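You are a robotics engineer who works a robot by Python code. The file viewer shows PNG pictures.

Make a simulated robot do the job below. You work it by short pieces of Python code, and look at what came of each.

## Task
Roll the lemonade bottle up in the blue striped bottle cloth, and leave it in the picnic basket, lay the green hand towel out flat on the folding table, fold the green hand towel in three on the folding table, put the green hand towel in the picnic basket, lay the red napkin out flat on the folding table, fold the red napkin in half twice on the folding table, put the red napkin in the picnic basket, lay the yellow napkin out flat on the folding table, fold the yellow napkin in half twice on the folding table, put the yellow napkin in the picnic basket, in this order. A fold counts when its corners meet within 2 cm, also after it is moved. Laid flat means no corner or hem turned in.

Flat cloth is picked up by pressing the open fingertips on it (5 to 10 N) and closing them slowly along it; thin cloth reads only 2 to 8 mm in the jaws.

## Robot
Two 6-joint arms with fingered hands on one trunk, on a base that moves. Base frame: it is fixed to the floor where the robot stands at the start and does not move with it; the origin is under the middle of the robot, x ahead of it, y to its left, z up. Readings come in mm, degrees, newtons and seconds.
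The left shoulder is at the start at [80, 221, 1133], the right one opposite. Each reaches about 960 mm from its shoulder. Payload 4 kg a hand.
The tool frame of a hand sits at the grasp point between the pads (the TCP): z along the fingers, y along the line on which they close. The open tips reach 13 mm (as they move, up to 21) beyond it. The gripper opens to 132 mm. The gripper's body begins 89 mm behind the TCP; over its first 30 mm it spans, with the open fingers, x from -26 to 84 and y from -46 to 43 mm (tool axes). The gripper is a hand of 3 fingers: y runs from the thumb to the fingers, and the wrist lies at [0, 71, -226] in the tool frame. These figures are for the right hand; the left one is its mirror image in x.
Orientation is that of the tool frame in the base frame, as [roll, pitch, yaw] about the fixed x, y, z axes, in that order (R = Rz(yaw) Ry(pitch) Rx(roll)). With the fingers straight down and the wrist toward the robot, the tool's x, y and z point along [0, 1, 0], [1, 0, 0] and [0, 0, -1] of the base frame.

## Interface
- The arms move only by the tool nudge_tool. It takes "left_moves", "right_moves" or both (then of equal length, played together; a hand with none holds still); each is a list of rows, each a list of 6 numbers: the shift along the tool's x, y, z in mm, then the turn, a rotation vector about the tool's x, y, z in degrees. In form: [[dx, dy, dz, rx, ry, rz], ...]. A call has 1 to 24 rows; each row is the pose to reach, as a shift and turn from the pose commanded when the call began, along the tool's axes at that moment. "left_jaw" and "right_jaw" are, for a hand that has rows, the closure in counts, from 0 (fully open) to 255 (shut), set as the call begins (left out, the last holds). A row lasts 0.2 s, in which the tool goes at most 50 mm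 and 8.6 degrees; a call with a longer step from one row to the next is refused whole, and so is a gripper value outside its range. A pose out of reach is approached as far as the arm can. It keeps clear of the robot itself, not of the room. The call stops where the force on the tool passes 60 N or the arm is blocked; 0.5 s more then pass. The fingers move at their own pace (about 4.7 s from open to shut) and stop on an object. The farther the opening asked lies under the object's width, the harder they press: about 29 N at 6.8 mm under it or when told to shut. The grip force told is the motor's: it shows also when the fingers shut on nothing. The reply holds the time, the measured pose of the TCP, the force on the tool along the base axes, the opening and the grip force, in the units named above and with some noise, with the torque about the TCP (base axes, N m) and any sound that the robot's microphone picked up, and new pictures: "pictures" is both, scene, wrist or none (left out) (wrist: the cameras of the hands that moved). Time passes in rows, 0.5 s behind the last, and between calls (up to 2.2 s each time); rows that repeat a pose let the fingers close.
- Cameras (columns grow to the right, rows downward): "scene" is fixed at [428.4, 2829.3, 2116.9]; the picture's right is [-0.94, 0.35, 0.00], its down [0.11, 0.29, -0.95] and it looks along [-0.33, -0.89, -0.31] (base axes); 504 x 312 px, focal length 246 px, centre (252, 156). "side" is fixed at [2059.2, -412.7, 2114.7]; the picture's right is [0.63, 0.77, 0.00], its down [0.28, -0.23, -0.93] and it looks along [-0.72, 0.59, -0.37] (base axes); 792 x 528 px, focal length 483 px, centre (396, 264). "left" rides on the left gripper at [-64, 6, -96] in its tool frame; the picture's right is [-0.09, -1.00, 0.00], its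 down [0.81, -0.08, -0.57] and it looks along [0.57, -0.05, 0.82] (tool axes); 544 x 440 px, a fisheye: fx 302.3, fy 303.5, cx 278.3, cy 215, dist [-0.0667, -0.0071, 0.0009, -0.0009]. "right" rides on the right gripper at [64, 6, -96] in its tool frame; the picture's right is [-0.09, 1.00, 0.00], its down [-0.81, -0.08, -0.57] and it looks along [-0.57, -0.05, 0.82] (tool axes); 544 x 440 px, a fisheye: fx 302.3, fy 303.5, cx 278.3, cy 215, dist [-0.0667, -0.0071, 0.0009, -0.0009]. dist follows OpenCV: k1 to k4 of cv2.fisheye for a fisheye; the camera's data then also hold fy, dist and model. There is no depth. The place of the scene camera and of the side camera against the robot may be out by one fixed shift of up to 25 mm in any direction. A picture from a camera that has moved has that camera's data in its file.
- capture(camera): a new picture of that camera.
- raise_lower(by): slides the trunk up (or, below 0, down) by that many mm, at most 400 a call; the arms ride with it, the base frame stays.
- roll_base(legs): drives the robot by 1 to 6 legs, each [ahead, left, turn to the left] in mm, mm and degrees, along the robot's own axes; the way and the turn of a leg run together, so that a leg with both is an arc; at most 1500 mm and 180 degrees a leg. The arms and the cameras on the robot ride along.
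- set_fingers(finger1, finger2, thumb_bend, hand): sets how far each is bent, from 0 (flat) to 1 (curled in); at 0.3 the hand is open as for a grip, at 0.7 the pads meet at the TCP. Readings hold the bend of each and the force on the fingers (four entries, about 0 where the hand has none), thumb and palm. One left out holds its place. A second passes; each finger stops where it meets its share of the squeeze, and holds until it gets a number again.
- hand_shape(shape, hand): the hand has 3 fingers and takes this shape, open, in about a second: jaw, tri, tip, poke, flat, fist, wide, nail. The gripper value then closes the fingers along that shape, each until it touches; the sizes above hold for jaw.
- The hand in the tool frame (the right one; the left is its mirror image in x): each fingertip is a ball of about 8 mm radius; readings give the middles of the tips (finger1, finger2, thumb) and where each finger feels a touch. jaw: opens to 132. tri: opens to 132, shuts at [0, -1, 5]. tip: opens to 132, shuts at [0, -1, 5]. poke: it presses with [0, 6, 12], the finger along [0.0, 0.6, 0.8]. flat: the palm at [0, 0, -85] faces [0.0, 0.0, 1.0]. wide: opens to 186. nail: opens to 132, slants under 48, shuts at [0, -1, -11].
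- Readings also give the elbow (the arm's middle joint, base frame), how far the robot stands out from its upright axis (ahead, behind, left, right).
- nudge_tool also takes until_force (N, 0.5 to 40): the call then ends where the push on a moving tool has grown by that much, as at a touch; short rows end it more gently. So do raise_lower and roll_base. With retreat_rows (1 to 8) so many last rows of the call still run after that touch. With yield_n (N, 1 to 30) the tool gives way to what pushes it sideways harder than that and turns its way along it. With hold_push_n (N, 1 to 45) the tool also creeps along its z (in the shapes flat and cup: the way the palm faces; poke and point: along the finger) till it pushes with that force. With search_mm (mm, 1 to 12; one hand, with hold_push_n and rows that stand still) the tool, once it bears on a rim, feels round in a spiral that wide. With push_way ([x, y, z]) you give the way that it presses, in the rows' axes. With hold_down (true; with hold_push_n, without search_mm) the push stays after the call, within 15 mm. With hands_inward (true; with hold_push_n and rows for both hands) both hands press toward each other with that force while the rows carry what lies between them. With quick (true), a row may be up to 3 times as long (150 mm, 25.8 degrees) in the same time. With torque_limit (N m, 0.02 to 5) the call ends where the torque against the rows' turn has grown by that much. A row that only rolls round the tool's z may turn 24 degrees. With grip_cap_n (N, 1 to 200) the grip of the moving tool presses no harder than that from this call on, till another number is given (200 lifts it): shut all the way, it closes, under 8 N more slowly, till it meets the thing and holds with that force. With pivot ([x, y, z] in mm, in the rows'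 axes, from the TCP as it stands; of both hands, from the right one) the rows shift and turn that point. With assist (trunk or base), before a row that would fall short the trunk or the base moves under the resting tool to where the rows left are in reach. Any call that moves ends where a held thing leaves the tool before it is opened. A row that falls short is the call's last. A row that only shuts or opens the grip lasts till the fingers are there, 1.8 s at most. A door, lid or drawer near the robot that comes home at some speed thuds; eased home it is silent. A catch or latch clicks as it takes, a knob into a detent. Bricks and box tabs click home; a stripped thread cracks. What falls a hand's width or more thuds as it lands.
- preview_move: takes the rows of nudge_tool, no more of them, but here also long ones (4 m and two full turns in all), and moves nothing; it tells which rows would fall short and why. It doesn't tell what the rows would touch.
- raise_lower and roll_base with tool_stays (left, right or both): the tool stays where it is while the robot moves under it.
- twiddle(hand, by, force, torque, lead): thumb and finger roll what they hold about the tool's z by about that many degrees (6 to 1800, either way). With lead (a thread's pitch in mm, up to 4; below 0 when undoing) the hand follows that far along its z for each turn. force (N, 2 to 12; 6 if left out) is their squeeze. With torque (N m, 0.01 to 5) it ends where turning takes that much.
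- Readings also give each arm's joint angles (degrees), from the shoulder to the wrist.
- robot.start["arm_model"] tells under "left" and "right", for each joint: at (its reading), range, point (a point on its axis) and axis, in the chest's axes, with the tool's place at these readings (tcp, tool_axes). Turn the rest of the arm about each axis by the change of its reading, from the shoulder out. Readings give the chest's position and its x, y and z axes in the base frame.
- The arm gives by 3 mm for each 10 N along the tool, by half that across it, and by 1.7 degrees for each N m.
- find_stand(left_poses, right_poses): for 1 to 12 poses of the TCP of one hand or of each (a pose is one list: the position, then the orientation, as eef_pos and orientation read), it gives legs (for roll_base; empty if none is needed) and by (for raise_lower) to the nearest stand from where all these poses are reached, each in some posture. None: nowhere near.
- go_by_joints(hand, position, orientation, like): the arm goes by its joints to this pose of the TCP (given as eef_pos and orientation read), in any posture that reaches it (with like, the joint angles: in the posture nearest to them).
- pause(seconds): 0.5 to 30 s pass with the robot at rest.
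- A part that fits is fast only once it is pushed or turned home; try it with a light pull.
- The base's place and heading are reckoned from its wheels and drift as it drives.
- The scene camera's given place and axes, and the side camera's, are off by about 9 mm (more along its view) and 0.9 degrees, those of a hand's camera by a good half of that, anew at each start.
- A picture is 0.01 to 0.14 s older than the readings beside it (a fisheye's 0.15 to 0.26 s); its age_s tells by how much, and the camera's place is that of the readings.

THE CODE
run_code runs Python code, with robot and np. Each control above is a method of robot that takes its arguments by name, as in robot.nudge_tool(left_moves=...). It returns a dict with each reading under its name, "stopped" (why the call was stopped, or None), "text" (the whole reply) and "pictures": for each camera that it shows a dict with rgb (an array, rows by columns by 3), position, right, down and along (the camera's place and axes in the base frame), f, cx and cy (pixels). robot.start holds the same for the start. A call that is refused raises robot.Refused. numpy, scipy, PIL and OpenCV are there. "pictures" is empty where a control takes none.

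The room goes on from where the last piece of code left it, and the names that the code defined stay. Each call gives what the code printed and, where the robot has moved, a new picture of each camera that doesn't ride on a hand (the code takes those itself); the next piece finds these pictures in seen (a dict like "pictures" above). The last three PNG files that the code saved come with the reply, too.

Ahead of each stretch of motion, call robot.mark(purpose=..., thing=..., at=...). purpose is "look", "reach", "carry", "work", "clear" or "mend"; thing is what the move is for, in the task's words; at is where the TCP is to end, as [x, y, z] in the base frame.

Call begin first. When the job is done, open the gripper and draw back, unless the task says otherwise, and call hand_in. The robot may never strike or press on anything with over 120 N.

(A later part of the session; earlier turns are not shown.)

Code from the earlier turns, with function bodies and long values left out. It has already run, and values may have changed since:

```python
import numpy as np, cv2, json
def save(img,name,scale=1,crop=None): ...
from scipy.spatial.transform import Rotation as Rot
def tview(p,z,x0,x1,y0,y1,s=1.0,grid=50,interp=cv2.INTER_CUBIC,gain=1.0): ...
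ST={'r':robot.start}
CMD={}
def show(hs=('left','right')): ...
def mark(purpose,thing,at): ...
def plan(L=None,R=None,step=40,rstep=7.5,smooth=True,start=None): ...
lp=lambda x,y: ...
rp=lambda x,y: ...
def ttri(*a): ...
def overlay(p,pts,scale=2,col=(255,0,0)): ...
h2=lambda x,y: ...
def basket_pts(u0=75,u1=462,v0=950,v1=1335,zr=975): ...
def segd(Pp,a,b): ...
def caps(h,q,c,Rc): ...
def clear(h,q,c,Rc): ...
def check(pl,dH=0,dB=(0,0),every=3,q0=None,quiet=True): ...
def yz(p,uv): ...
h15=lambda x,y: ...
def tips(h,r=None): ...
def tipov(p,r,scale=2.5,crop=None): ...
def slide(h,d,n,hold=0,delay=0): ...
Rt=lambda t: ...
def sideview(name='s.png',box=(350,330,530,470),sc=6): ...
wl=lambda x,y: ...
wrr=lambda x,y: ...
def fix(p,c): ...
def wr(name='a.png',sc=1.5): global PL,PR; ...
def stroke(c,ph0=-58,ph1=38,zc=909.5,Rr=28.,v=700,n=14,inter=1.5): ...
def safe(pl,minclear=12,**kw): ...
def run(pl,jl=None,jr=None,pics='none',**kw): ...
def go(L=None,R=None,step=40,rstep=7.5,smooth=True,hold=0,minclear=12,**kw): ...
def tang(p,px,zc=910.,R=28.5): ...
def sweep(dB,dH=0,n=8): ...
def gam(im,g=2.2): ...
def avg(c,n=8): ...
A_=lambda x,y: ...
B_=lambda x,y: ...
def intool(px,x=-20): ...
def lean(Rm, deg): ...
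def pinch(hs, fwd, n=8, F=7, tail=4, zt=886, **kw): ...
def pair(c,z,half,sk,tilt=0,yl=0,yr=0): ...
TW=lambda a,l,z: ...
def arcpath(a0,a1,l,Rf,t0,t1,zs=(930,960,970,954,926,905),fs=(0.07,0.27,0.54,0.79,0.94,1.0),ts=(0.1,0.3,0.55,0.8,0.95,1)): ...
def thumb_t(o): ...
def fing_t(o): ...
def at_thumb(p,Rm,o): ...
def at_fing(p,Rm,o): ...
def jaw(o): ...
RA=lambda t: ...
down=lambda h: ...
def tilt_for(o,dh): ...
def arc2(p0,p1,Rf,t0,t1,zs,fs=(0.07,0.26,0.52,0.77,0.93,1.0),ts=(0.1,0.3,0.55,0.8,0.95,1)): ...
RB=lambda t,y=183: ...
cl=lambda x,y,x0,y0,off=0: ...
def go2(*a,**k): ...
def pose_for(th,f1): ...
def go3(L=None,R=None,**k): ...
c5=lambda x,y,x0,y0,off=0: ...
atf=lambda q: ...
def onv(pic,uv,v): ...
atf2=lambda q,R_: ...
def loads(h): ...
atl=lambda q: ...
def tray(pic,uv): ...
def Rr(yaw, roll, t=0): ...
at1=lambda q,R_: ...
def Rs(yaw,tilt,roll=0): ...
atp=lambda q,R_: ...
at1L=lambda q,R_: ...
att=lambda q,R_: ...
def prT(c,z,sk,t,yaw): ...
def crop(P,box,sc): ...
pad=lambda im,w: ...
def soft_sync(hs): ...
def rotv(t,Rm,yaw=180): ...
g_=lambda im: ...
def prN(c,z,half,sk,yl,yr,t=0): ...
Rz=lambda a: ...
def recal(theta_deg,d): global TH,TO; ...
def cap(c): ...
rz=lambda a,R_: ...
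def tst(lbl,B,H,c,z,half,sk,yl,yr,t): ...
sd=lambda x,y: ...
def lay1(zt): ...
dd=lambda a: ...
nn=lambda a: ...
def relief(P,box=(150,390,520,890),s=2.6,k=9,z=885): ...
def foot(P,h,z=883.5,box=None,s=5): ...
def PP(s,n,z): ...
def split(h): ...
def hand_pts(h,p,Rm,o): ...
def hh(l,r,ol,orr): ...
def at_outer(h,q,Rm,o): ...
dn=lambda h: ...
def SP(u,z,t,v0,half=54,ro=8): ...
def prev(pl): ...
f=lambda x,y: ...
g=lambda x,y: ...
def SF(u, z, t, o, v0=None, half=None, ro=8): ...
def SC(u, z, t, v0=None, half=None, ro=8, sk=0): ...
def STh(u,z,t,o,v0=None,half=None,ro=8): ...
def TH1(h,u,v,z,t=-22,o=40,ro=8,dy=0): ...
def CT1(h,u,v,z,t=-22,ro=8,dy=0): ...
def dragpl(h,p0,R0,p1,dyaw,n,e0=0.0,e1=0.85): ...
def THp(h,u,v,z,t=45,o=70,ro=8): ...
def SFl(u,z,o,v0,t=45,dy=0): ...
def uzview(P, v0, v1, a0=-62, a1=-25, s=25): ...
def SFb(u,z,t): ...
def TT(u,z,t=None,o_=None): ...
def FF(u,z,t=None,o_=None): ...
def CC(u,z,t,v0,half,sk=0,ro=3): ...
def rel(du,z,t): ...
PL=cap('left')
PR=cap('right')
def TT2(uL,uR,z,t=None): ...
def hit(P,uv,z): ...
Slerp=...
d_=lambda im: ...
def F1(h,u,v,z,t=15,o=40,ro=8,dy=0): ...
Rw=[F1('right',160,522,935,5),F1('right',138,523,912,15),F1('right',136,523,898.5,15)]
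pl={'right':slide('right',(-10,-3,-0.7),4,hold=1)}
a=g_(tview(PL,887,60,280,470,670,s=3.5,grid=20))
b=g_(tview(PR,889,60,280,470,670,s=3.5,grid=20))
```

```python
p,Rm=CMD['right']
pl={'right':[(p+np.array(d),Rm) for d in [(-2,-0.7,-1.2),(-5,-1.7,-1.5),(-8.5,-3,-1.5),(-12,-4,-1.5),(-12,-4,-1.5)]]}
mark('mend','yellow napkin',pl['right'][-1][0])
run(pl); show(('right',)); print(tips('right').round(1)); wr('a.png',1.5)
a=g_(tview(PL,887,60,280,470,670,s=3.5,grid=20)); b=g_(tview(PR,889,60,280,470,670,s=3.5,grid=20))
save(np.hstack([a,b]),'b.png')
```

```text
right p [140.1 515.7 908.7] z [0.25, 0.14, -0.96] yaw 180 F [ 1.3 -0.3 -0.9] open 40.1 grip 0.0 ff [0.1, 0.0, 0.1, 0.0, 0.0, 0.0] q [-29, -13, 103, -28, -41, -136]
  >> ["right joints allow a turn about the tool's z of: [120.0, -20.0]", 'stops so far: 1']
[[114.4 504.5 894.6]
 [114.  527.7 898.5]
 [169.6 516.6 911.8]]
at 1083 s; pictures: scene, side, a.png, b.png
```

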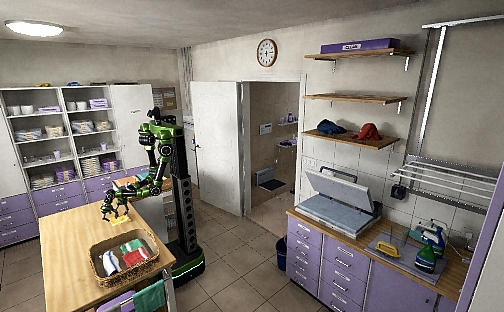

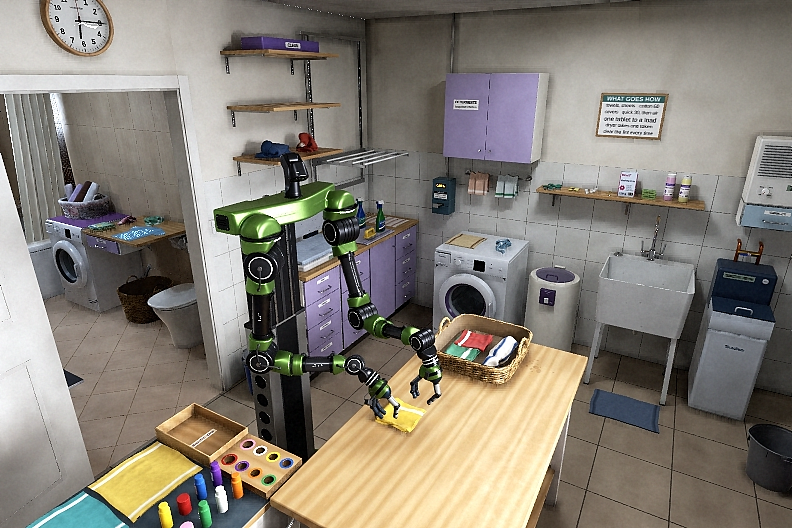

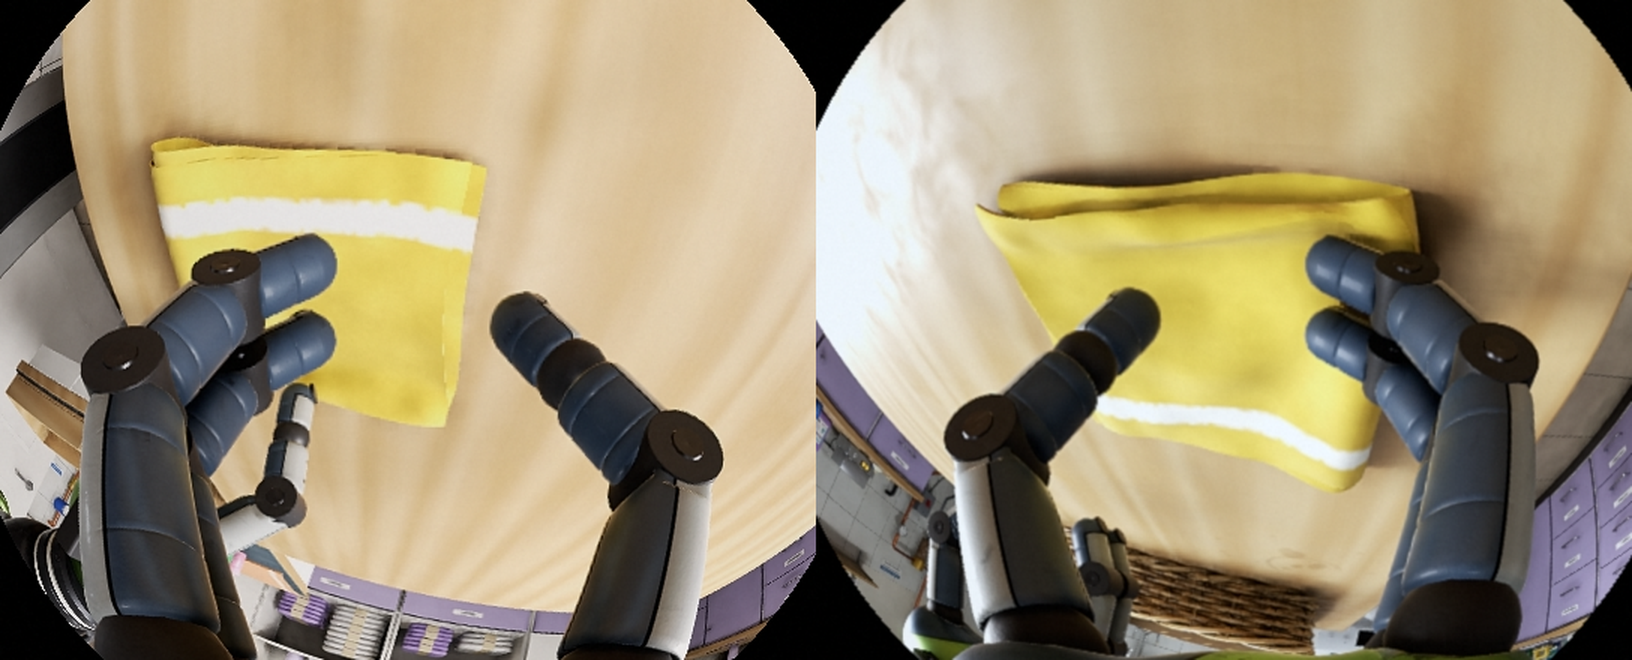

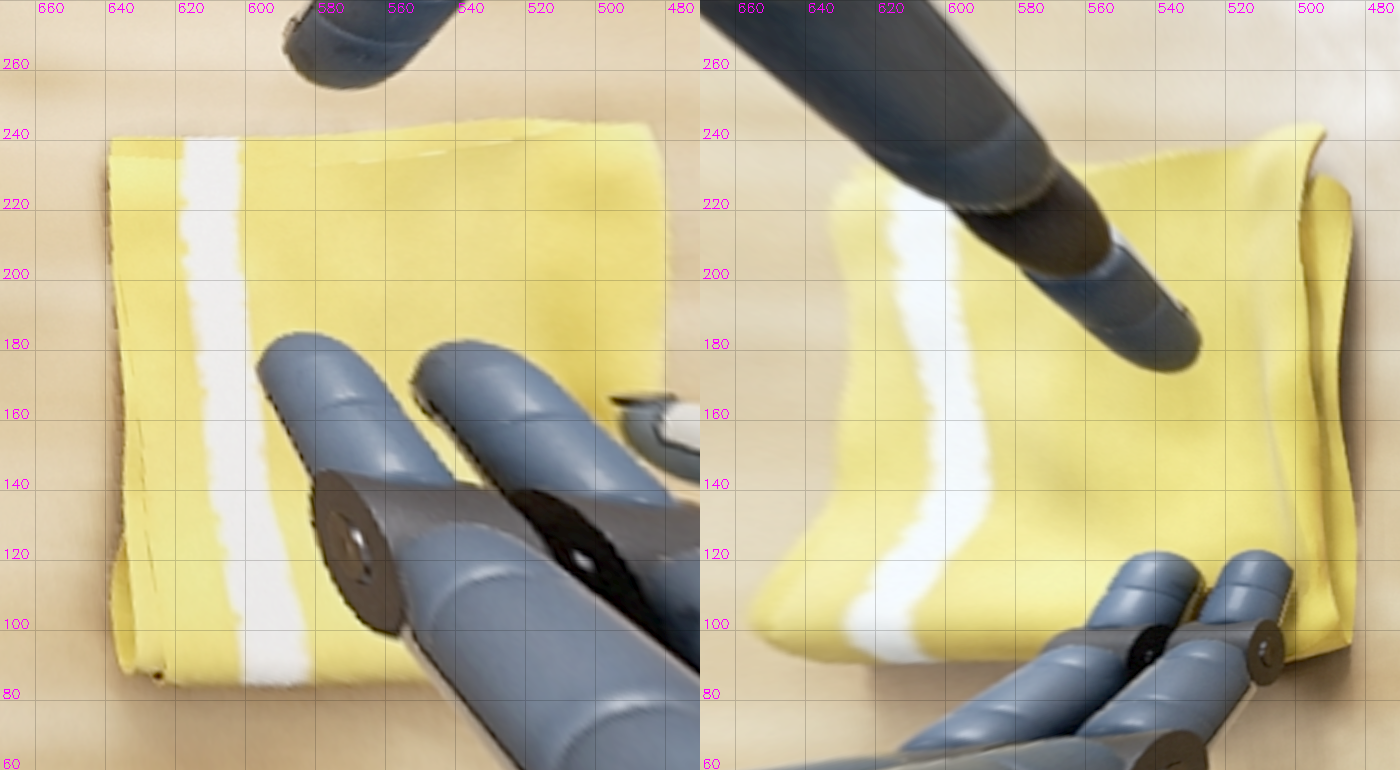

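```python
PL['rgb']=avg('left',6); PR['rgb']=avg('right',6)
a=np.hstack([d_(crop(PL,(280,85,340,145),10)),d_(crop(PR,(170,245,230,305),10))])
b=np.hstack([d_(crop(PL,(255,245,315,305),10)),d_(crop(PR,(95,110,155,170),10))])
save(np.vstack([a,b]),'b.png')
```

```text
at 1083 s; pictures: b.png
```

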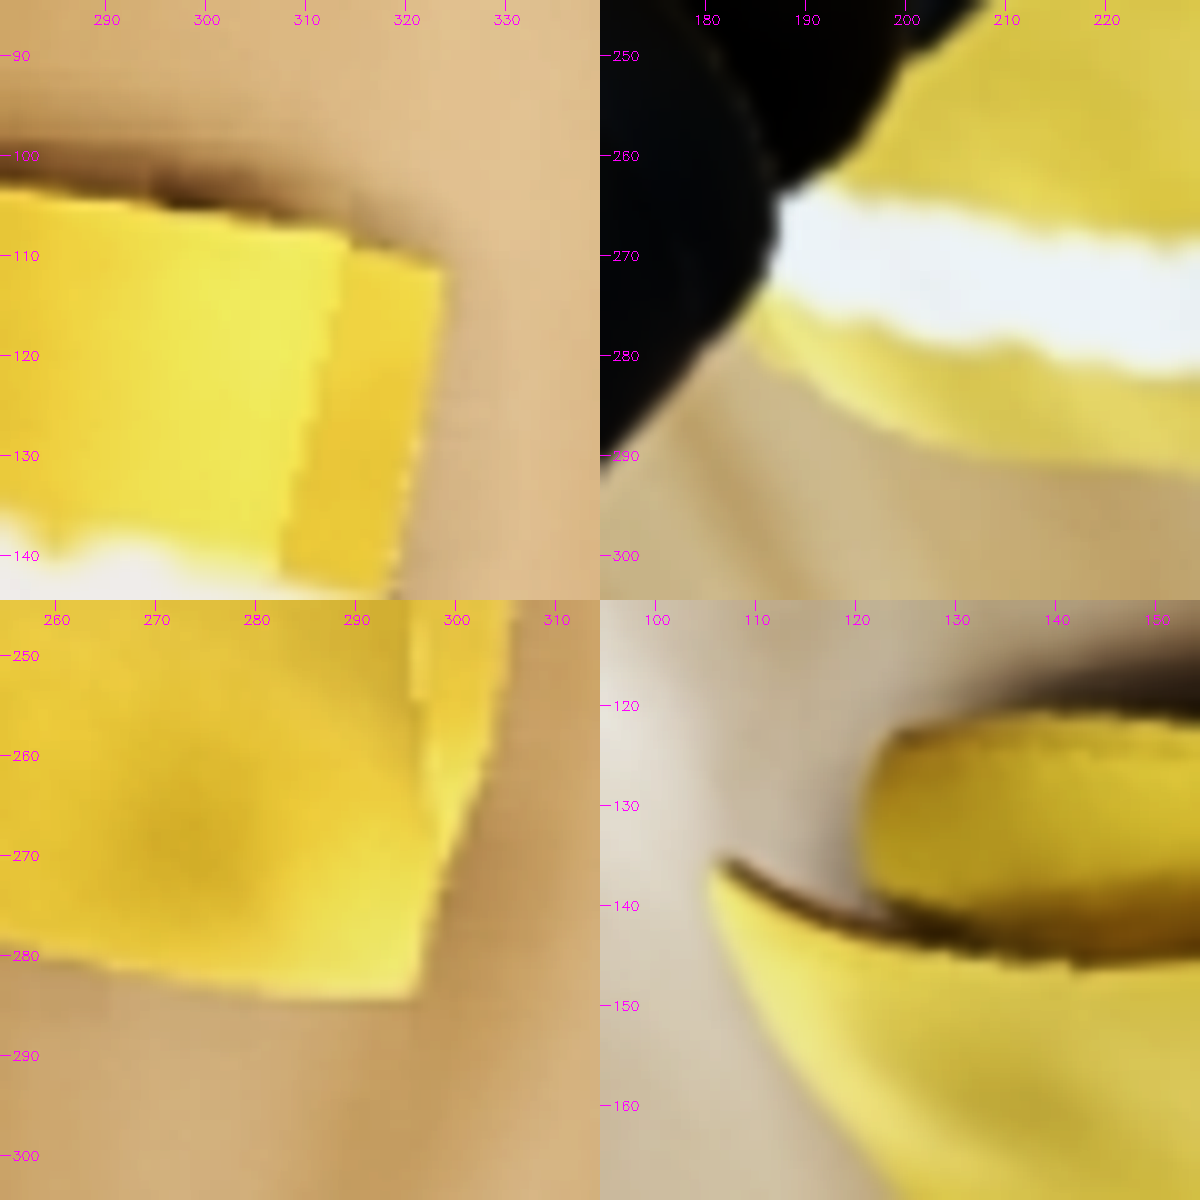

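```python
C=ttri((PL,(296,284.3)),(PR,(106,135.5))); print(C)
for z in (886,888,890): 
    D=hit(PR,(124,122.5),z); print(z,D,np.linalg.norm(C[0]-D).round(1))
print(hit(PL,(314.5,108),884),hit(PL,(324.3,111.2),884))
```

```text
(array([244.2, 490.5, 889.5]), array([1.3, 1.3]))
886 [227.5 485.4 886. ] 17.8
888 [225.2 484.5 888. ] 20.0
890 [223.  483.5 890. ] 22.3
[235.5 637.8 884. ] [240.9 637.1 884. ]
at 1083 s; pictures: none, as the robot has not moved
```

```python
def two_tips(h,thumb,fing,idx,ro=8):
    # pose and opening that put the thumb and one finger (idx 0 outer) at given points
    from scipy.optimize import least_squares
    sx=1 if h=='right' else -1
    def pose(x):
        Rm=Rz(np.radians(x[3]))@rotv(x[4],Rr(180,ro if h=='right' else -ro)); return x[:3],Rm
    def res(x):
        p,Rm=pose(x); o_=x[5]
        return np.r_[p+Rm@[0,-(o_/2+9),4]-thumb, p+Rm@[sx*(11.7 if idx==0 else -11.7),o_/2+8,5]-fing]
    s=least_squares(res,np.r_[(np.array(thumb)+fing)/2,0,0,60]); return pose(s.x),s.x
print(np.array(ST['r']['right_fingertips']))
P0,x0=two_tips('right',(214,490,898),(134,505,903),0); print(x0.round(1))
P1,x1=two_tips('right',(214,490,890),(134,505,895.8),0); print(x1.round(1))
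P2,x2=two_tips('right',(214,490,890),(119,504,895.8),0); print(x2.round(1))
p,Rm=CMD['right']
pl=plan(None,[(p+[0,0,11],Rm),(P0[0]+[0,0,5],P0[1]),P0],[6,10,5],4)
safe(pl,-14)
for (p_,R_),i in zip(pl['right'],range(99)):
    oo=min(x0[5],40+5.6*(i+1)); print(i,(p_+R_@[11.7,oo/2+8,5]).round(1),(p_+R_@[0,-oo/2-9,4]).round(1))
save(g_(tview(PR,887,90,260,465,535,s=6,grid=10)),'b.png')
```

```text
[[ 12.1  28.5   5.4]
 [-11.4  27.9   4.8]
 [ -0.2 -29.3   4.6]]
[175.7 502.4 905.8 -18.7  -5.4  63.7]
[175.7 502.4 898.2 -18.7  -6.   63.8]
[167.8 502.  898.2 -15.2  -5.1  78.5]
right rows 10 worst 0.0@1 maxjump 4 end [-22, 2, 93, -19, -65, -132] clear 89 hand/table
  arm-arm 67 fore/fore
0 [111.2 504.4 901.7] [171.  515.8 920.4]
1 [108.4 504.6 904.5] [173.7 515.6 924.3]
2 [106.9 505.4 905.2] [179.1 513.  922.9]
3 [108.5 505.5 905.9] [187.2 509.1 920.9]
4 [114.1 504.9 906.7] [194.9 504.7 918. ]
5 [121.1 504.2 907.4] [202.2 500.1 914.6]
6 [127.5 503.6 907.9] [208.6 495.9 911. ]
7 [132.2 503.8 908.1] [213.  492.3 907.1]
8 [134.  505.  907.9] [214.  490.  902.9]
9 [134. 505. 903.] [214. 490. 898.]
at 1083 s; pictures: b.png
```

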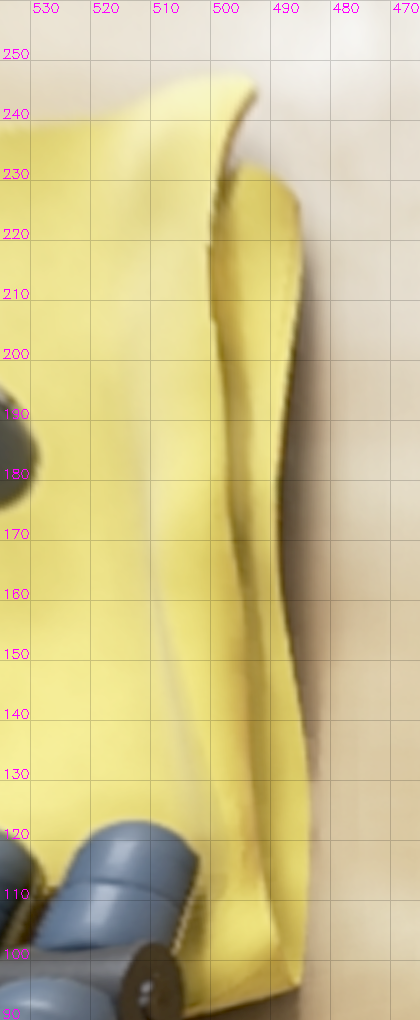

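```python
P0,x0=two_tips('right',(217,489,899),(137,505,904),0); print(x0.round(1))
p,Rm=CMD['right']
pl=plan(None,[(p+[3,0,18],Rm),(P0[0]+[0,0,10],P0[1]),P0],[9,12,6],5)
safe(pl,-14)
mark('mend','yellow napkin',P0[0])
run(pl,jr=jaw(x0[5])); show(('right',)); print(tips('right').round(1)); wr('a.png',1.5)
save(foot(PR,'right',886,(90,260,455,555),s=5),'b.png')
```

```text
[178.7 501.9 906.8 -19.4  -5.4  63.9]
right rows 10 worst 0.0@6 maxjump 4 end [-22, 2, 93, -19, -65, -132] clear 90 hand/table
  arm-arm 66 fore/fore
right p [179.1 502.3 907. ] z [-0.04, 0.16, -0.99] yaw 161 F [ 0.6 -0.3  0. ] open 63.4 grip 0.1 ff [0.0, 0.0, 0.1, 0.1, 0.0, 0.0] q [-22, 2, 93, -19, -65, -132]
  >> ["right joints allow a turn about the tool's z of: [90.0, -30.0]", 'stops so far: 1']
[[136.9 505.1 904.1]
 [146.6 526.7 908.1]
 [216.8 489.6 899.6]]
at 1086 s; pictures: scene, side, a.png, b.png
```

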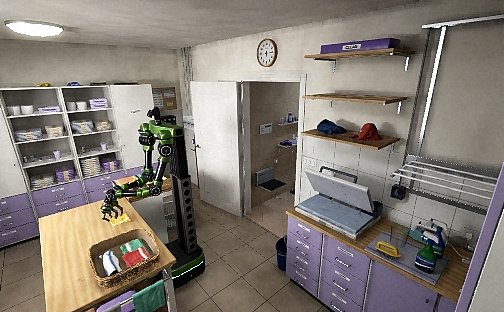

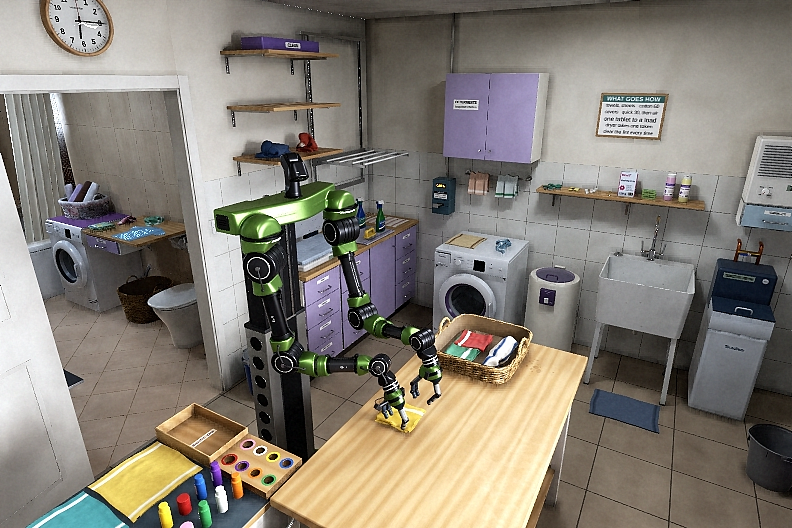

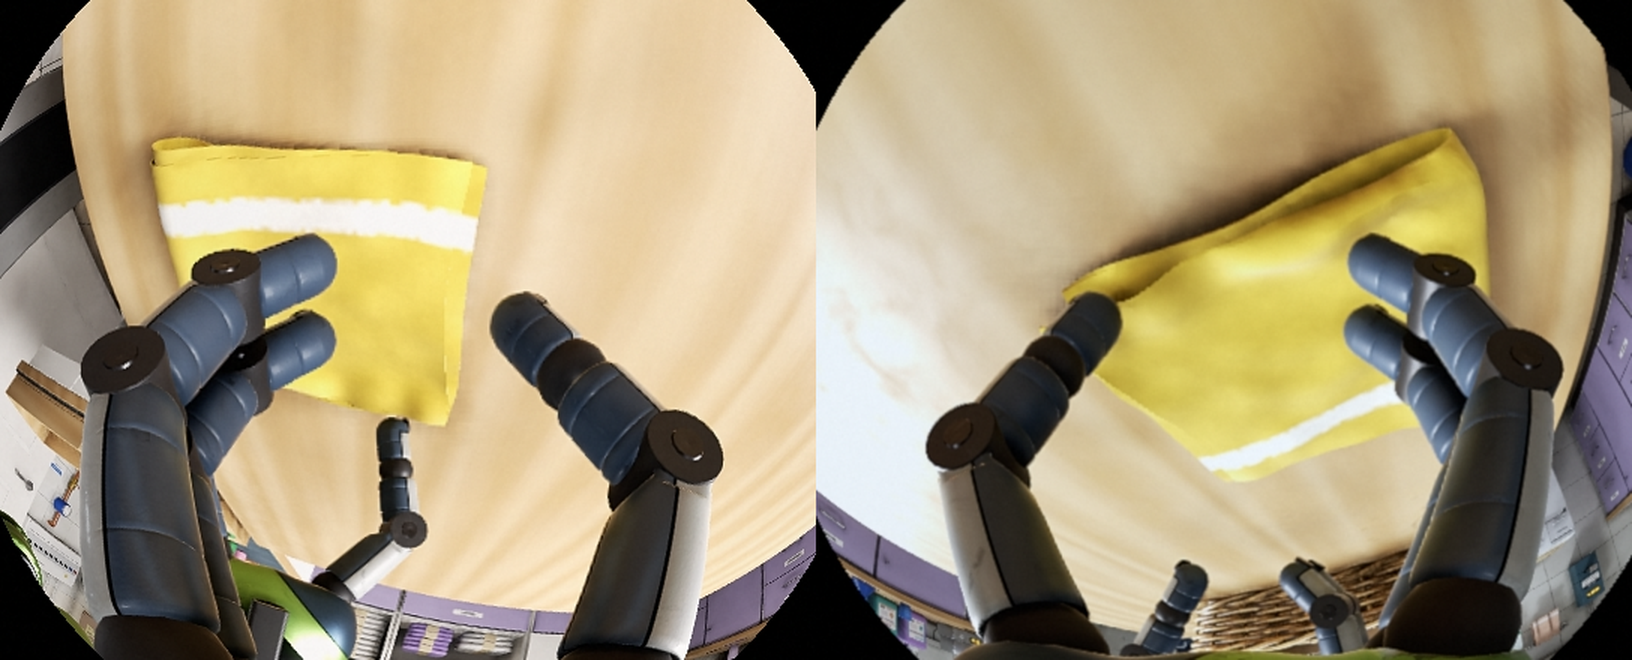

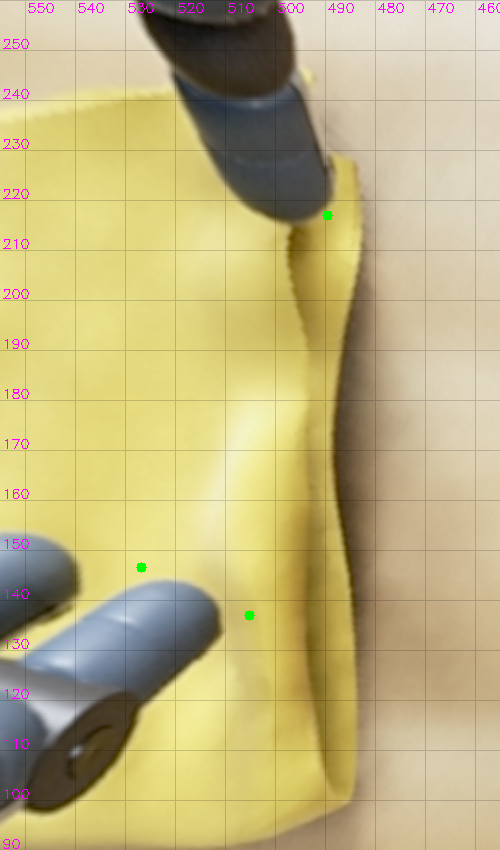

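```python
P1,x1=two_tips('right',(216,486.8,890),(136.5,504,895.6),0); print(x1.round(1))
p,Rm=CMD['right']
pl={'right':[((p+P1[0])/2+[0,-0.7,0],P1[1]),(P1[0]+[0,0,1.5],P1[1]),P1,P1,P1]}
mark('mend','yellow napkin',P1[0])
run(pl); show(('right',)); print(tips('right').round(1),split('right')); wr('a.png',1.5)
save(foot(PR,'right',886,(90,260,455,555),s=5),'b.png')
```

```text
[178.1 500.2 898.1 -20.3  -5.8  63.7]
right p [178.7 500.5 899.1] z [-0.04, 0.16, -0.99] yaw 160 F [ 0.1 -0.3  1.5] open 63.6 grip 0.1 ff [0.1, 0.0, 0.1, 0.0, 0.0, 0.1] q [-22, 2, 92, -20, -64, -130]
  >> ["right joints allow a turn about the tool's z of: [90.0, -30.0]", 'stops so far: 1']
[[136.5 503.9 896.1]
 [146.5 525.4 900.2]
 [216.1 487.1 891.8]] {'N': 1.4, 'Nf': -0.2, 'Nt': 1.6, 'Mt': [0.073, 0.019, -0.049], 'Ft': [0.1, -0.1, -1.4]}
at 1087 s; pictures: scene, side, a.png, b.png
```

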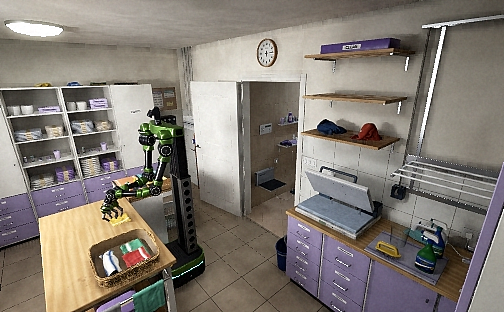

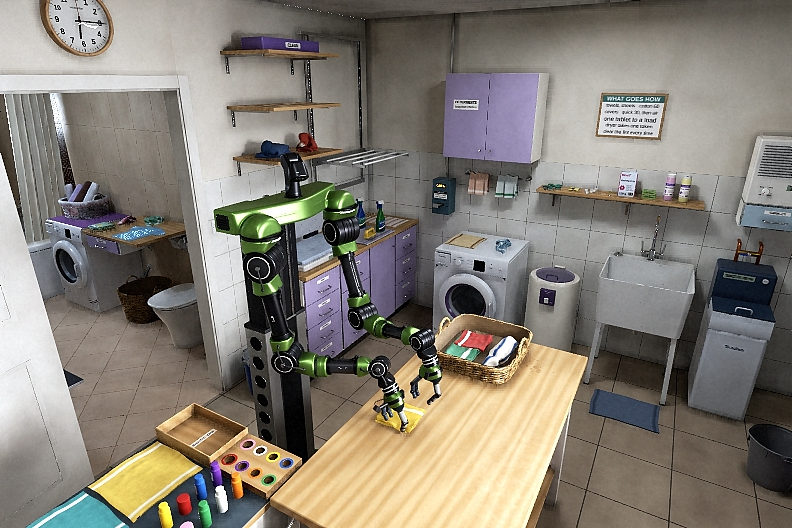

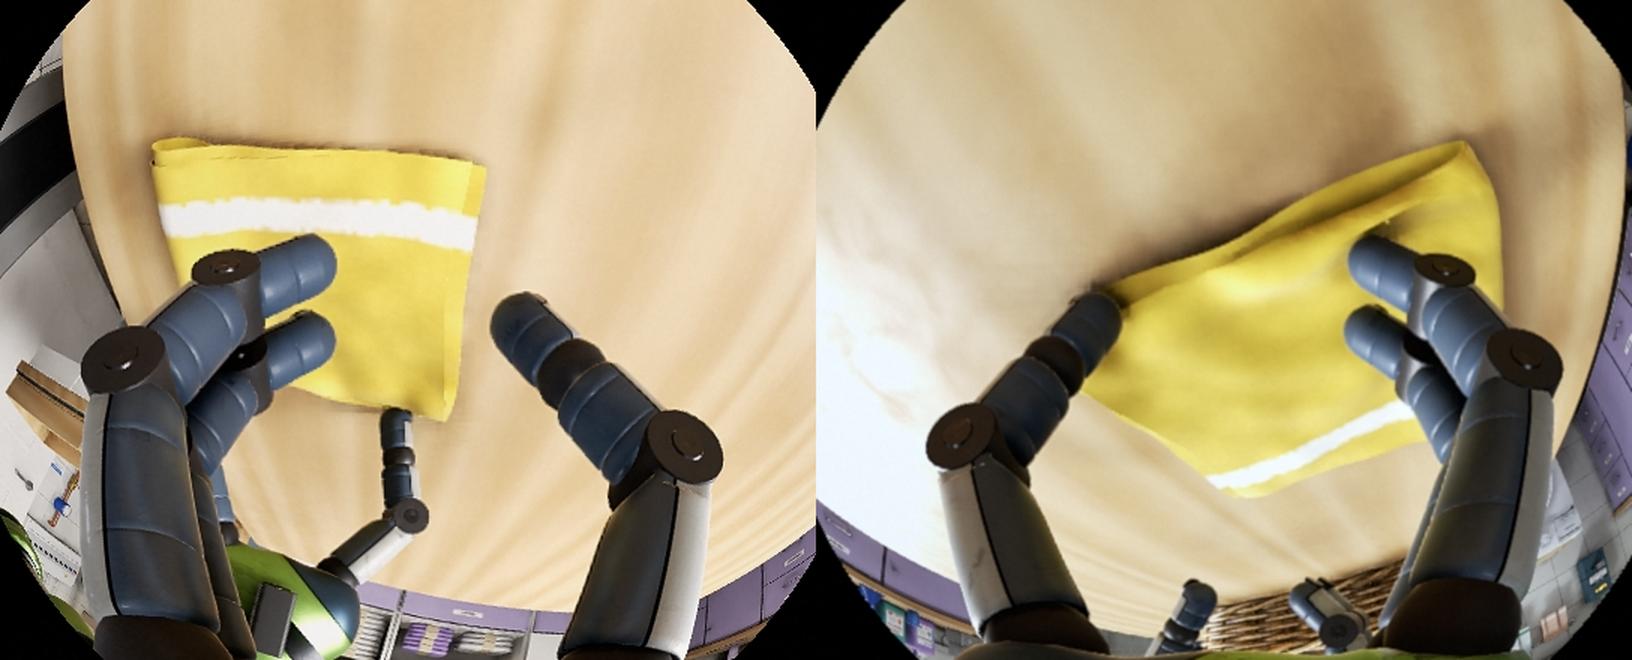

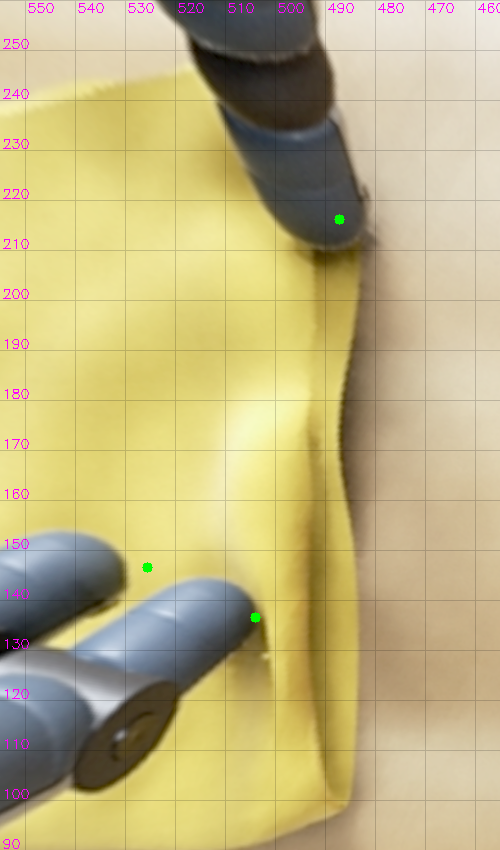

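```python
P2,x2=two_tips('right',(216,486.3,889.7),(122,503,895.2),0); print(x2.round(1))
p,Rm=CMD['right']; sl=Slerp([0,1],Rot.from_matrix([Rm,P2[1]]))
pl={'right':[(p+(P2[0]-p)*s,sl(s).as_matrix()) for s in (0.5,0.9,1,1)]}
mark('mend','yellow napkin',P2[0])
run(pl,jr=jaw(x2[5])); show(('right',)); print(tips('right').round(1),split('right')); wr('a.png',1.5)
a=g_(tview(PL,887,60,280,470,670,s=3.5,grid=20)); b=g_(tview(PR,887,60,280,470,670,s=3.5,grid=20))
save(np.hstack([a,b]),'b.png')
```

```text
[170.5 499.6 897.7 -17.   -4.9  77.9]
right p [171.  499.4 897.6] z [-0.04, 0.16, -0.99] yaw 163 F [0.7 0.  0.9] open 55.0 grip 3.6 ff [0.0, 0.1, 0.1, 0.1, 0.1, 0.0] q [-22, 1, 94, -18, -63, -134]
  >> ["right joints allow a turn about the tool's z of: [90.0, -20.0]", 'stops so far: 1']
[[134.7 498.3 895.2]
 [140.8 521.5 898.4]
 [204.9 489.3 891.9]] {'N': 0.9, 'Nf': 1.1, 'Nt': -0.2, 'Mt': [-0.036, 0.01, -0.035], 'Ft': [-0.4, -0.6, -0.9]}
at 1088 s; pictures: scene, side, a.png, b.png
```

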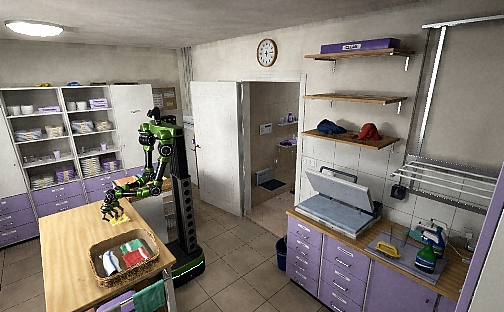

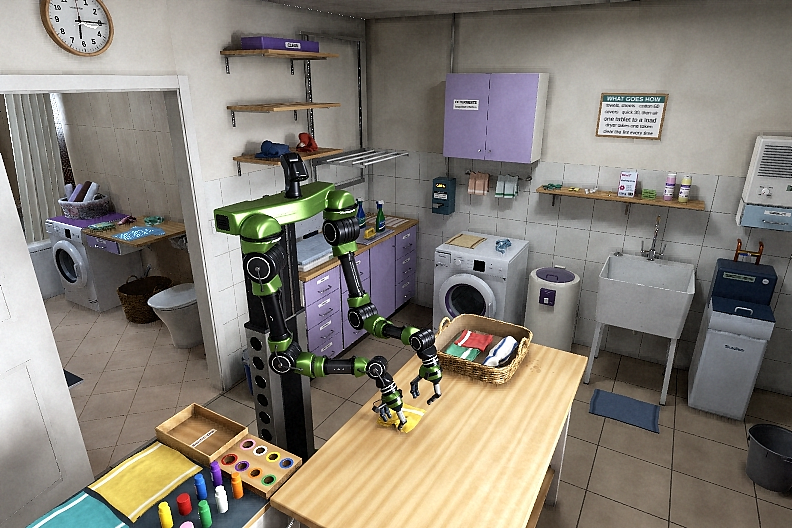

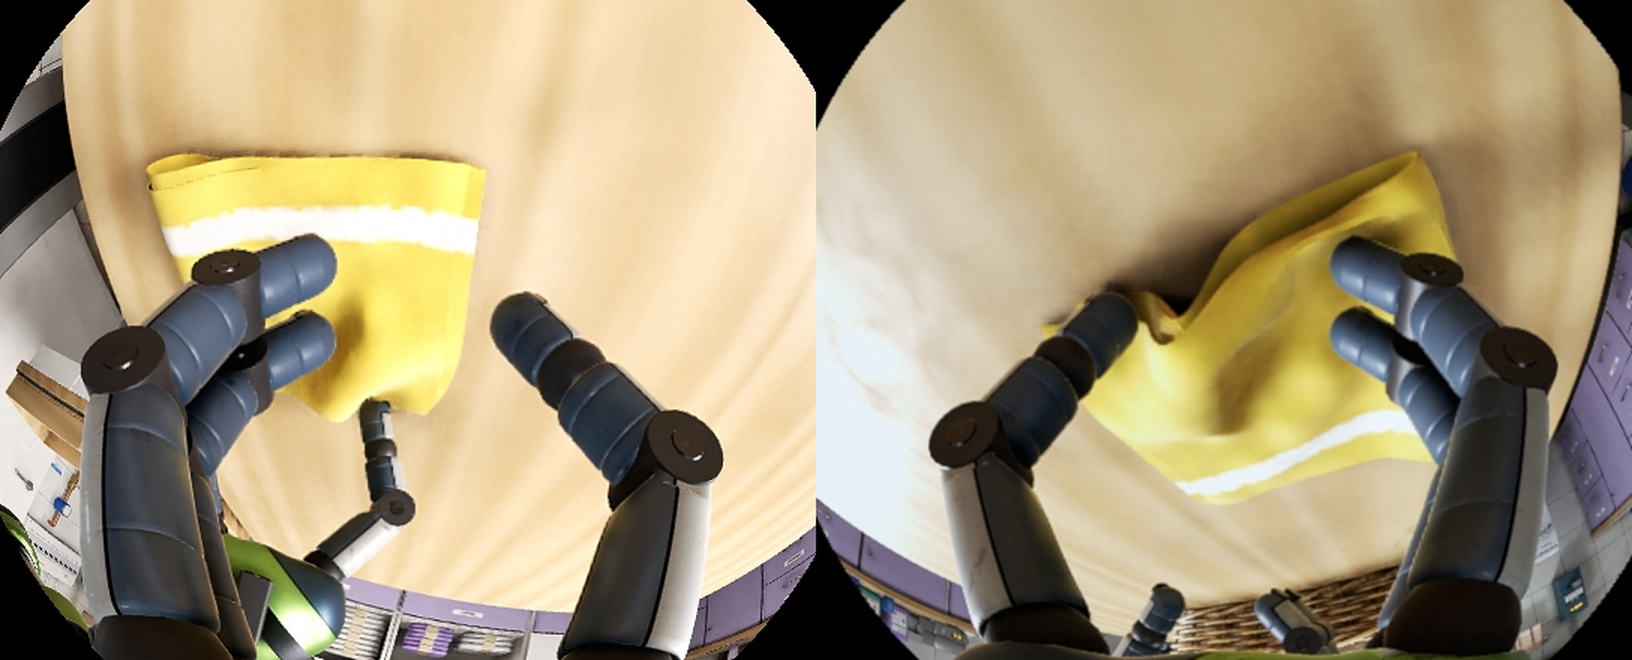

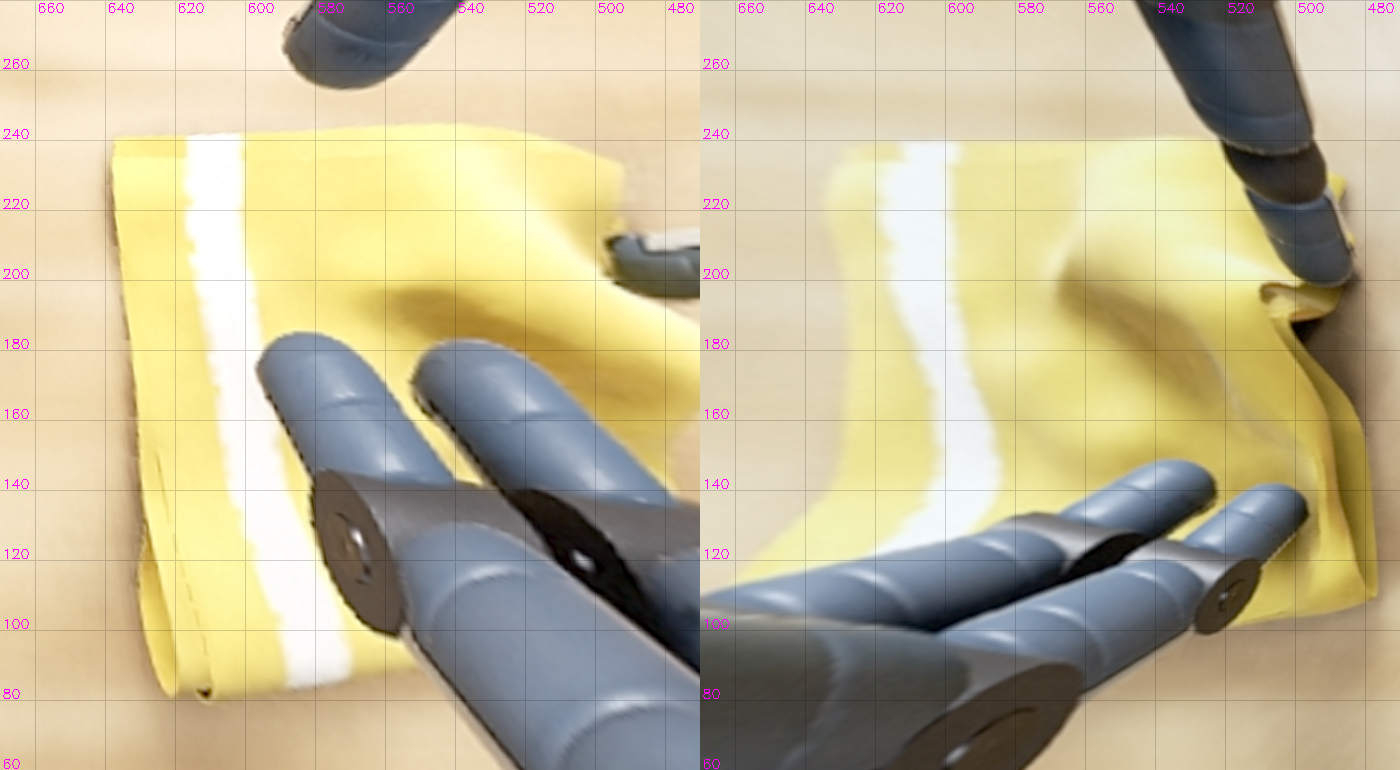

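```python
print(jaw(x2[5]), x2[5]); print(ST['r']['text'])
wr('a.png',1.5)
```

```text
104 77.90653296491644
clock: 1088.2
left_eef_pos: [912.9, 696.1, 950.8]
left_orientation: [168.0, -7.8, -66.1]
left_contact_force: [-1.2, 0.8, 0.2]
left_moment: [-0.16, -0.18, 0.08]
left_opening: 40.6
left_gripper_force: 0.0
left_shape: jaw
left_bend: [0.58, 0.58, 0.57]
left_finger forces: [0.0, 0.0, 0.1, 0.0, 0.0, 0.1]
left_fingertips: [[-12.3, 28.3, 5.7], [11.6, 27.7, 5.7], [-0.2, -29.1, 4.9]]
left_joint angles: [-15.7, 13.9, 0.0, 86.7, -0.6, -71.4, -162.4]
left_elbow: [537.9, 667.0, 1160.0]
right_eef_pos: [907.4, 561.4, 897.6]
right_orientation: [175.1, 8.0, -83.5]
right_contact_force: [0.6, 0.3, 0.9]
right_moment: [-0.01, 0.03, 0.04]
right_opening: 55.0
right_gripper_force: 3.6
right_shape: jaw
right_bend: [0.54, 0.54, 0.52]
right_finger forces: [0.0, 0.1, 0.1, 0.1, 0.1, 0.0]
right_fingertips: [[12.1, 34.2, 3.7], [-12.0, 35.3, 3.9], [0.3, -35.7, 2.7]]
right_joint angles: [-22.3, 0.6, 0.0, 93.6, -18.4, -62.9, -133.9]
right_elbow: [620.0, 275.0, 1141.0]
right joints allow a turn about the tool's z of: [90.0, -20.0]
trunk travel left (down, up): [-768.0, 72.0]
robot x, y, heading: [431.0, 409.1, 23.8]
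stands out: [630.0, 290.0, 310.0, 310.0]
chest position: [431.6, 415.5, 1515.0]
chest axes: [[0.9141, 0.4056, -0.0022], [-0.4056, 0.9141, 0.0], [0.002, 0.0009, 1.0]]
stops so far: 1
at 1088 s; pictures: a.png
```

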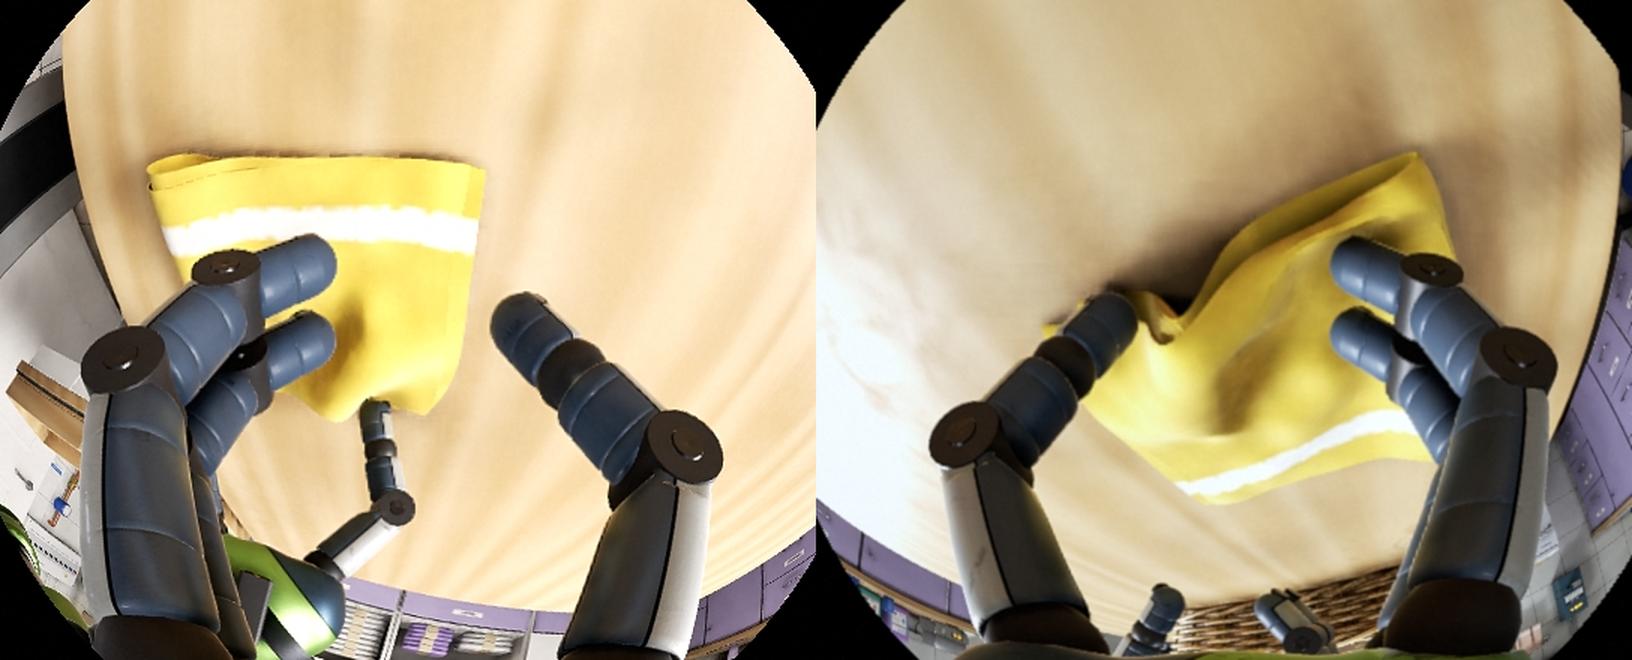

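```python
p,Rm=CMD['right']
pl={'right':[(p+np.array([0,0,dz]),Rm) for dz in (0,0,0,4,12,18)]}
mark('mend','yellow napkin',pl['right'][-1][0])
try: run(pl,jr=jaw(80))
except RuntimeError as e: print(e)
show(('right',)); print(tips('right').round(1),split('right')); wr('a.png',1.5)
a=g_(tview(PL,887,60,280,470,670,s=3.5,grid=20)); b=g_(tview(PR,887,60,280,460,660,s=3.5,grid=20))
save(np.hstack([a,b]),'b.png')
```

```text
right p [170.9 499.8 915.5] z [-0.04, 0.16, -0.99] yaw 163 F [-0.1  0.2 -1.1] open 80.6 grip 0.1 ff [0.0, 0.1, 0.1, 0.0, 0.0, 0.0] q [-22, 1, 96, -18, -66, -135]
  >> ["right joints allow a turn about the tool's z of: [80.0, -30.0]", 'stops so far: 1']
[[121.7 502.1 911.6]
 [129.1 525.1 916.8]
 [216.8 486.5 907.1]] {'N': -1.1, 'Nf': -1.0, 'Nt': -0.1, 'Mt': [0.039, -0.013, -0.027], 'Ft': [0.0, 0.1, 1.1]}
at 1091 s; pictures: scene, side, a.png, b.png
```

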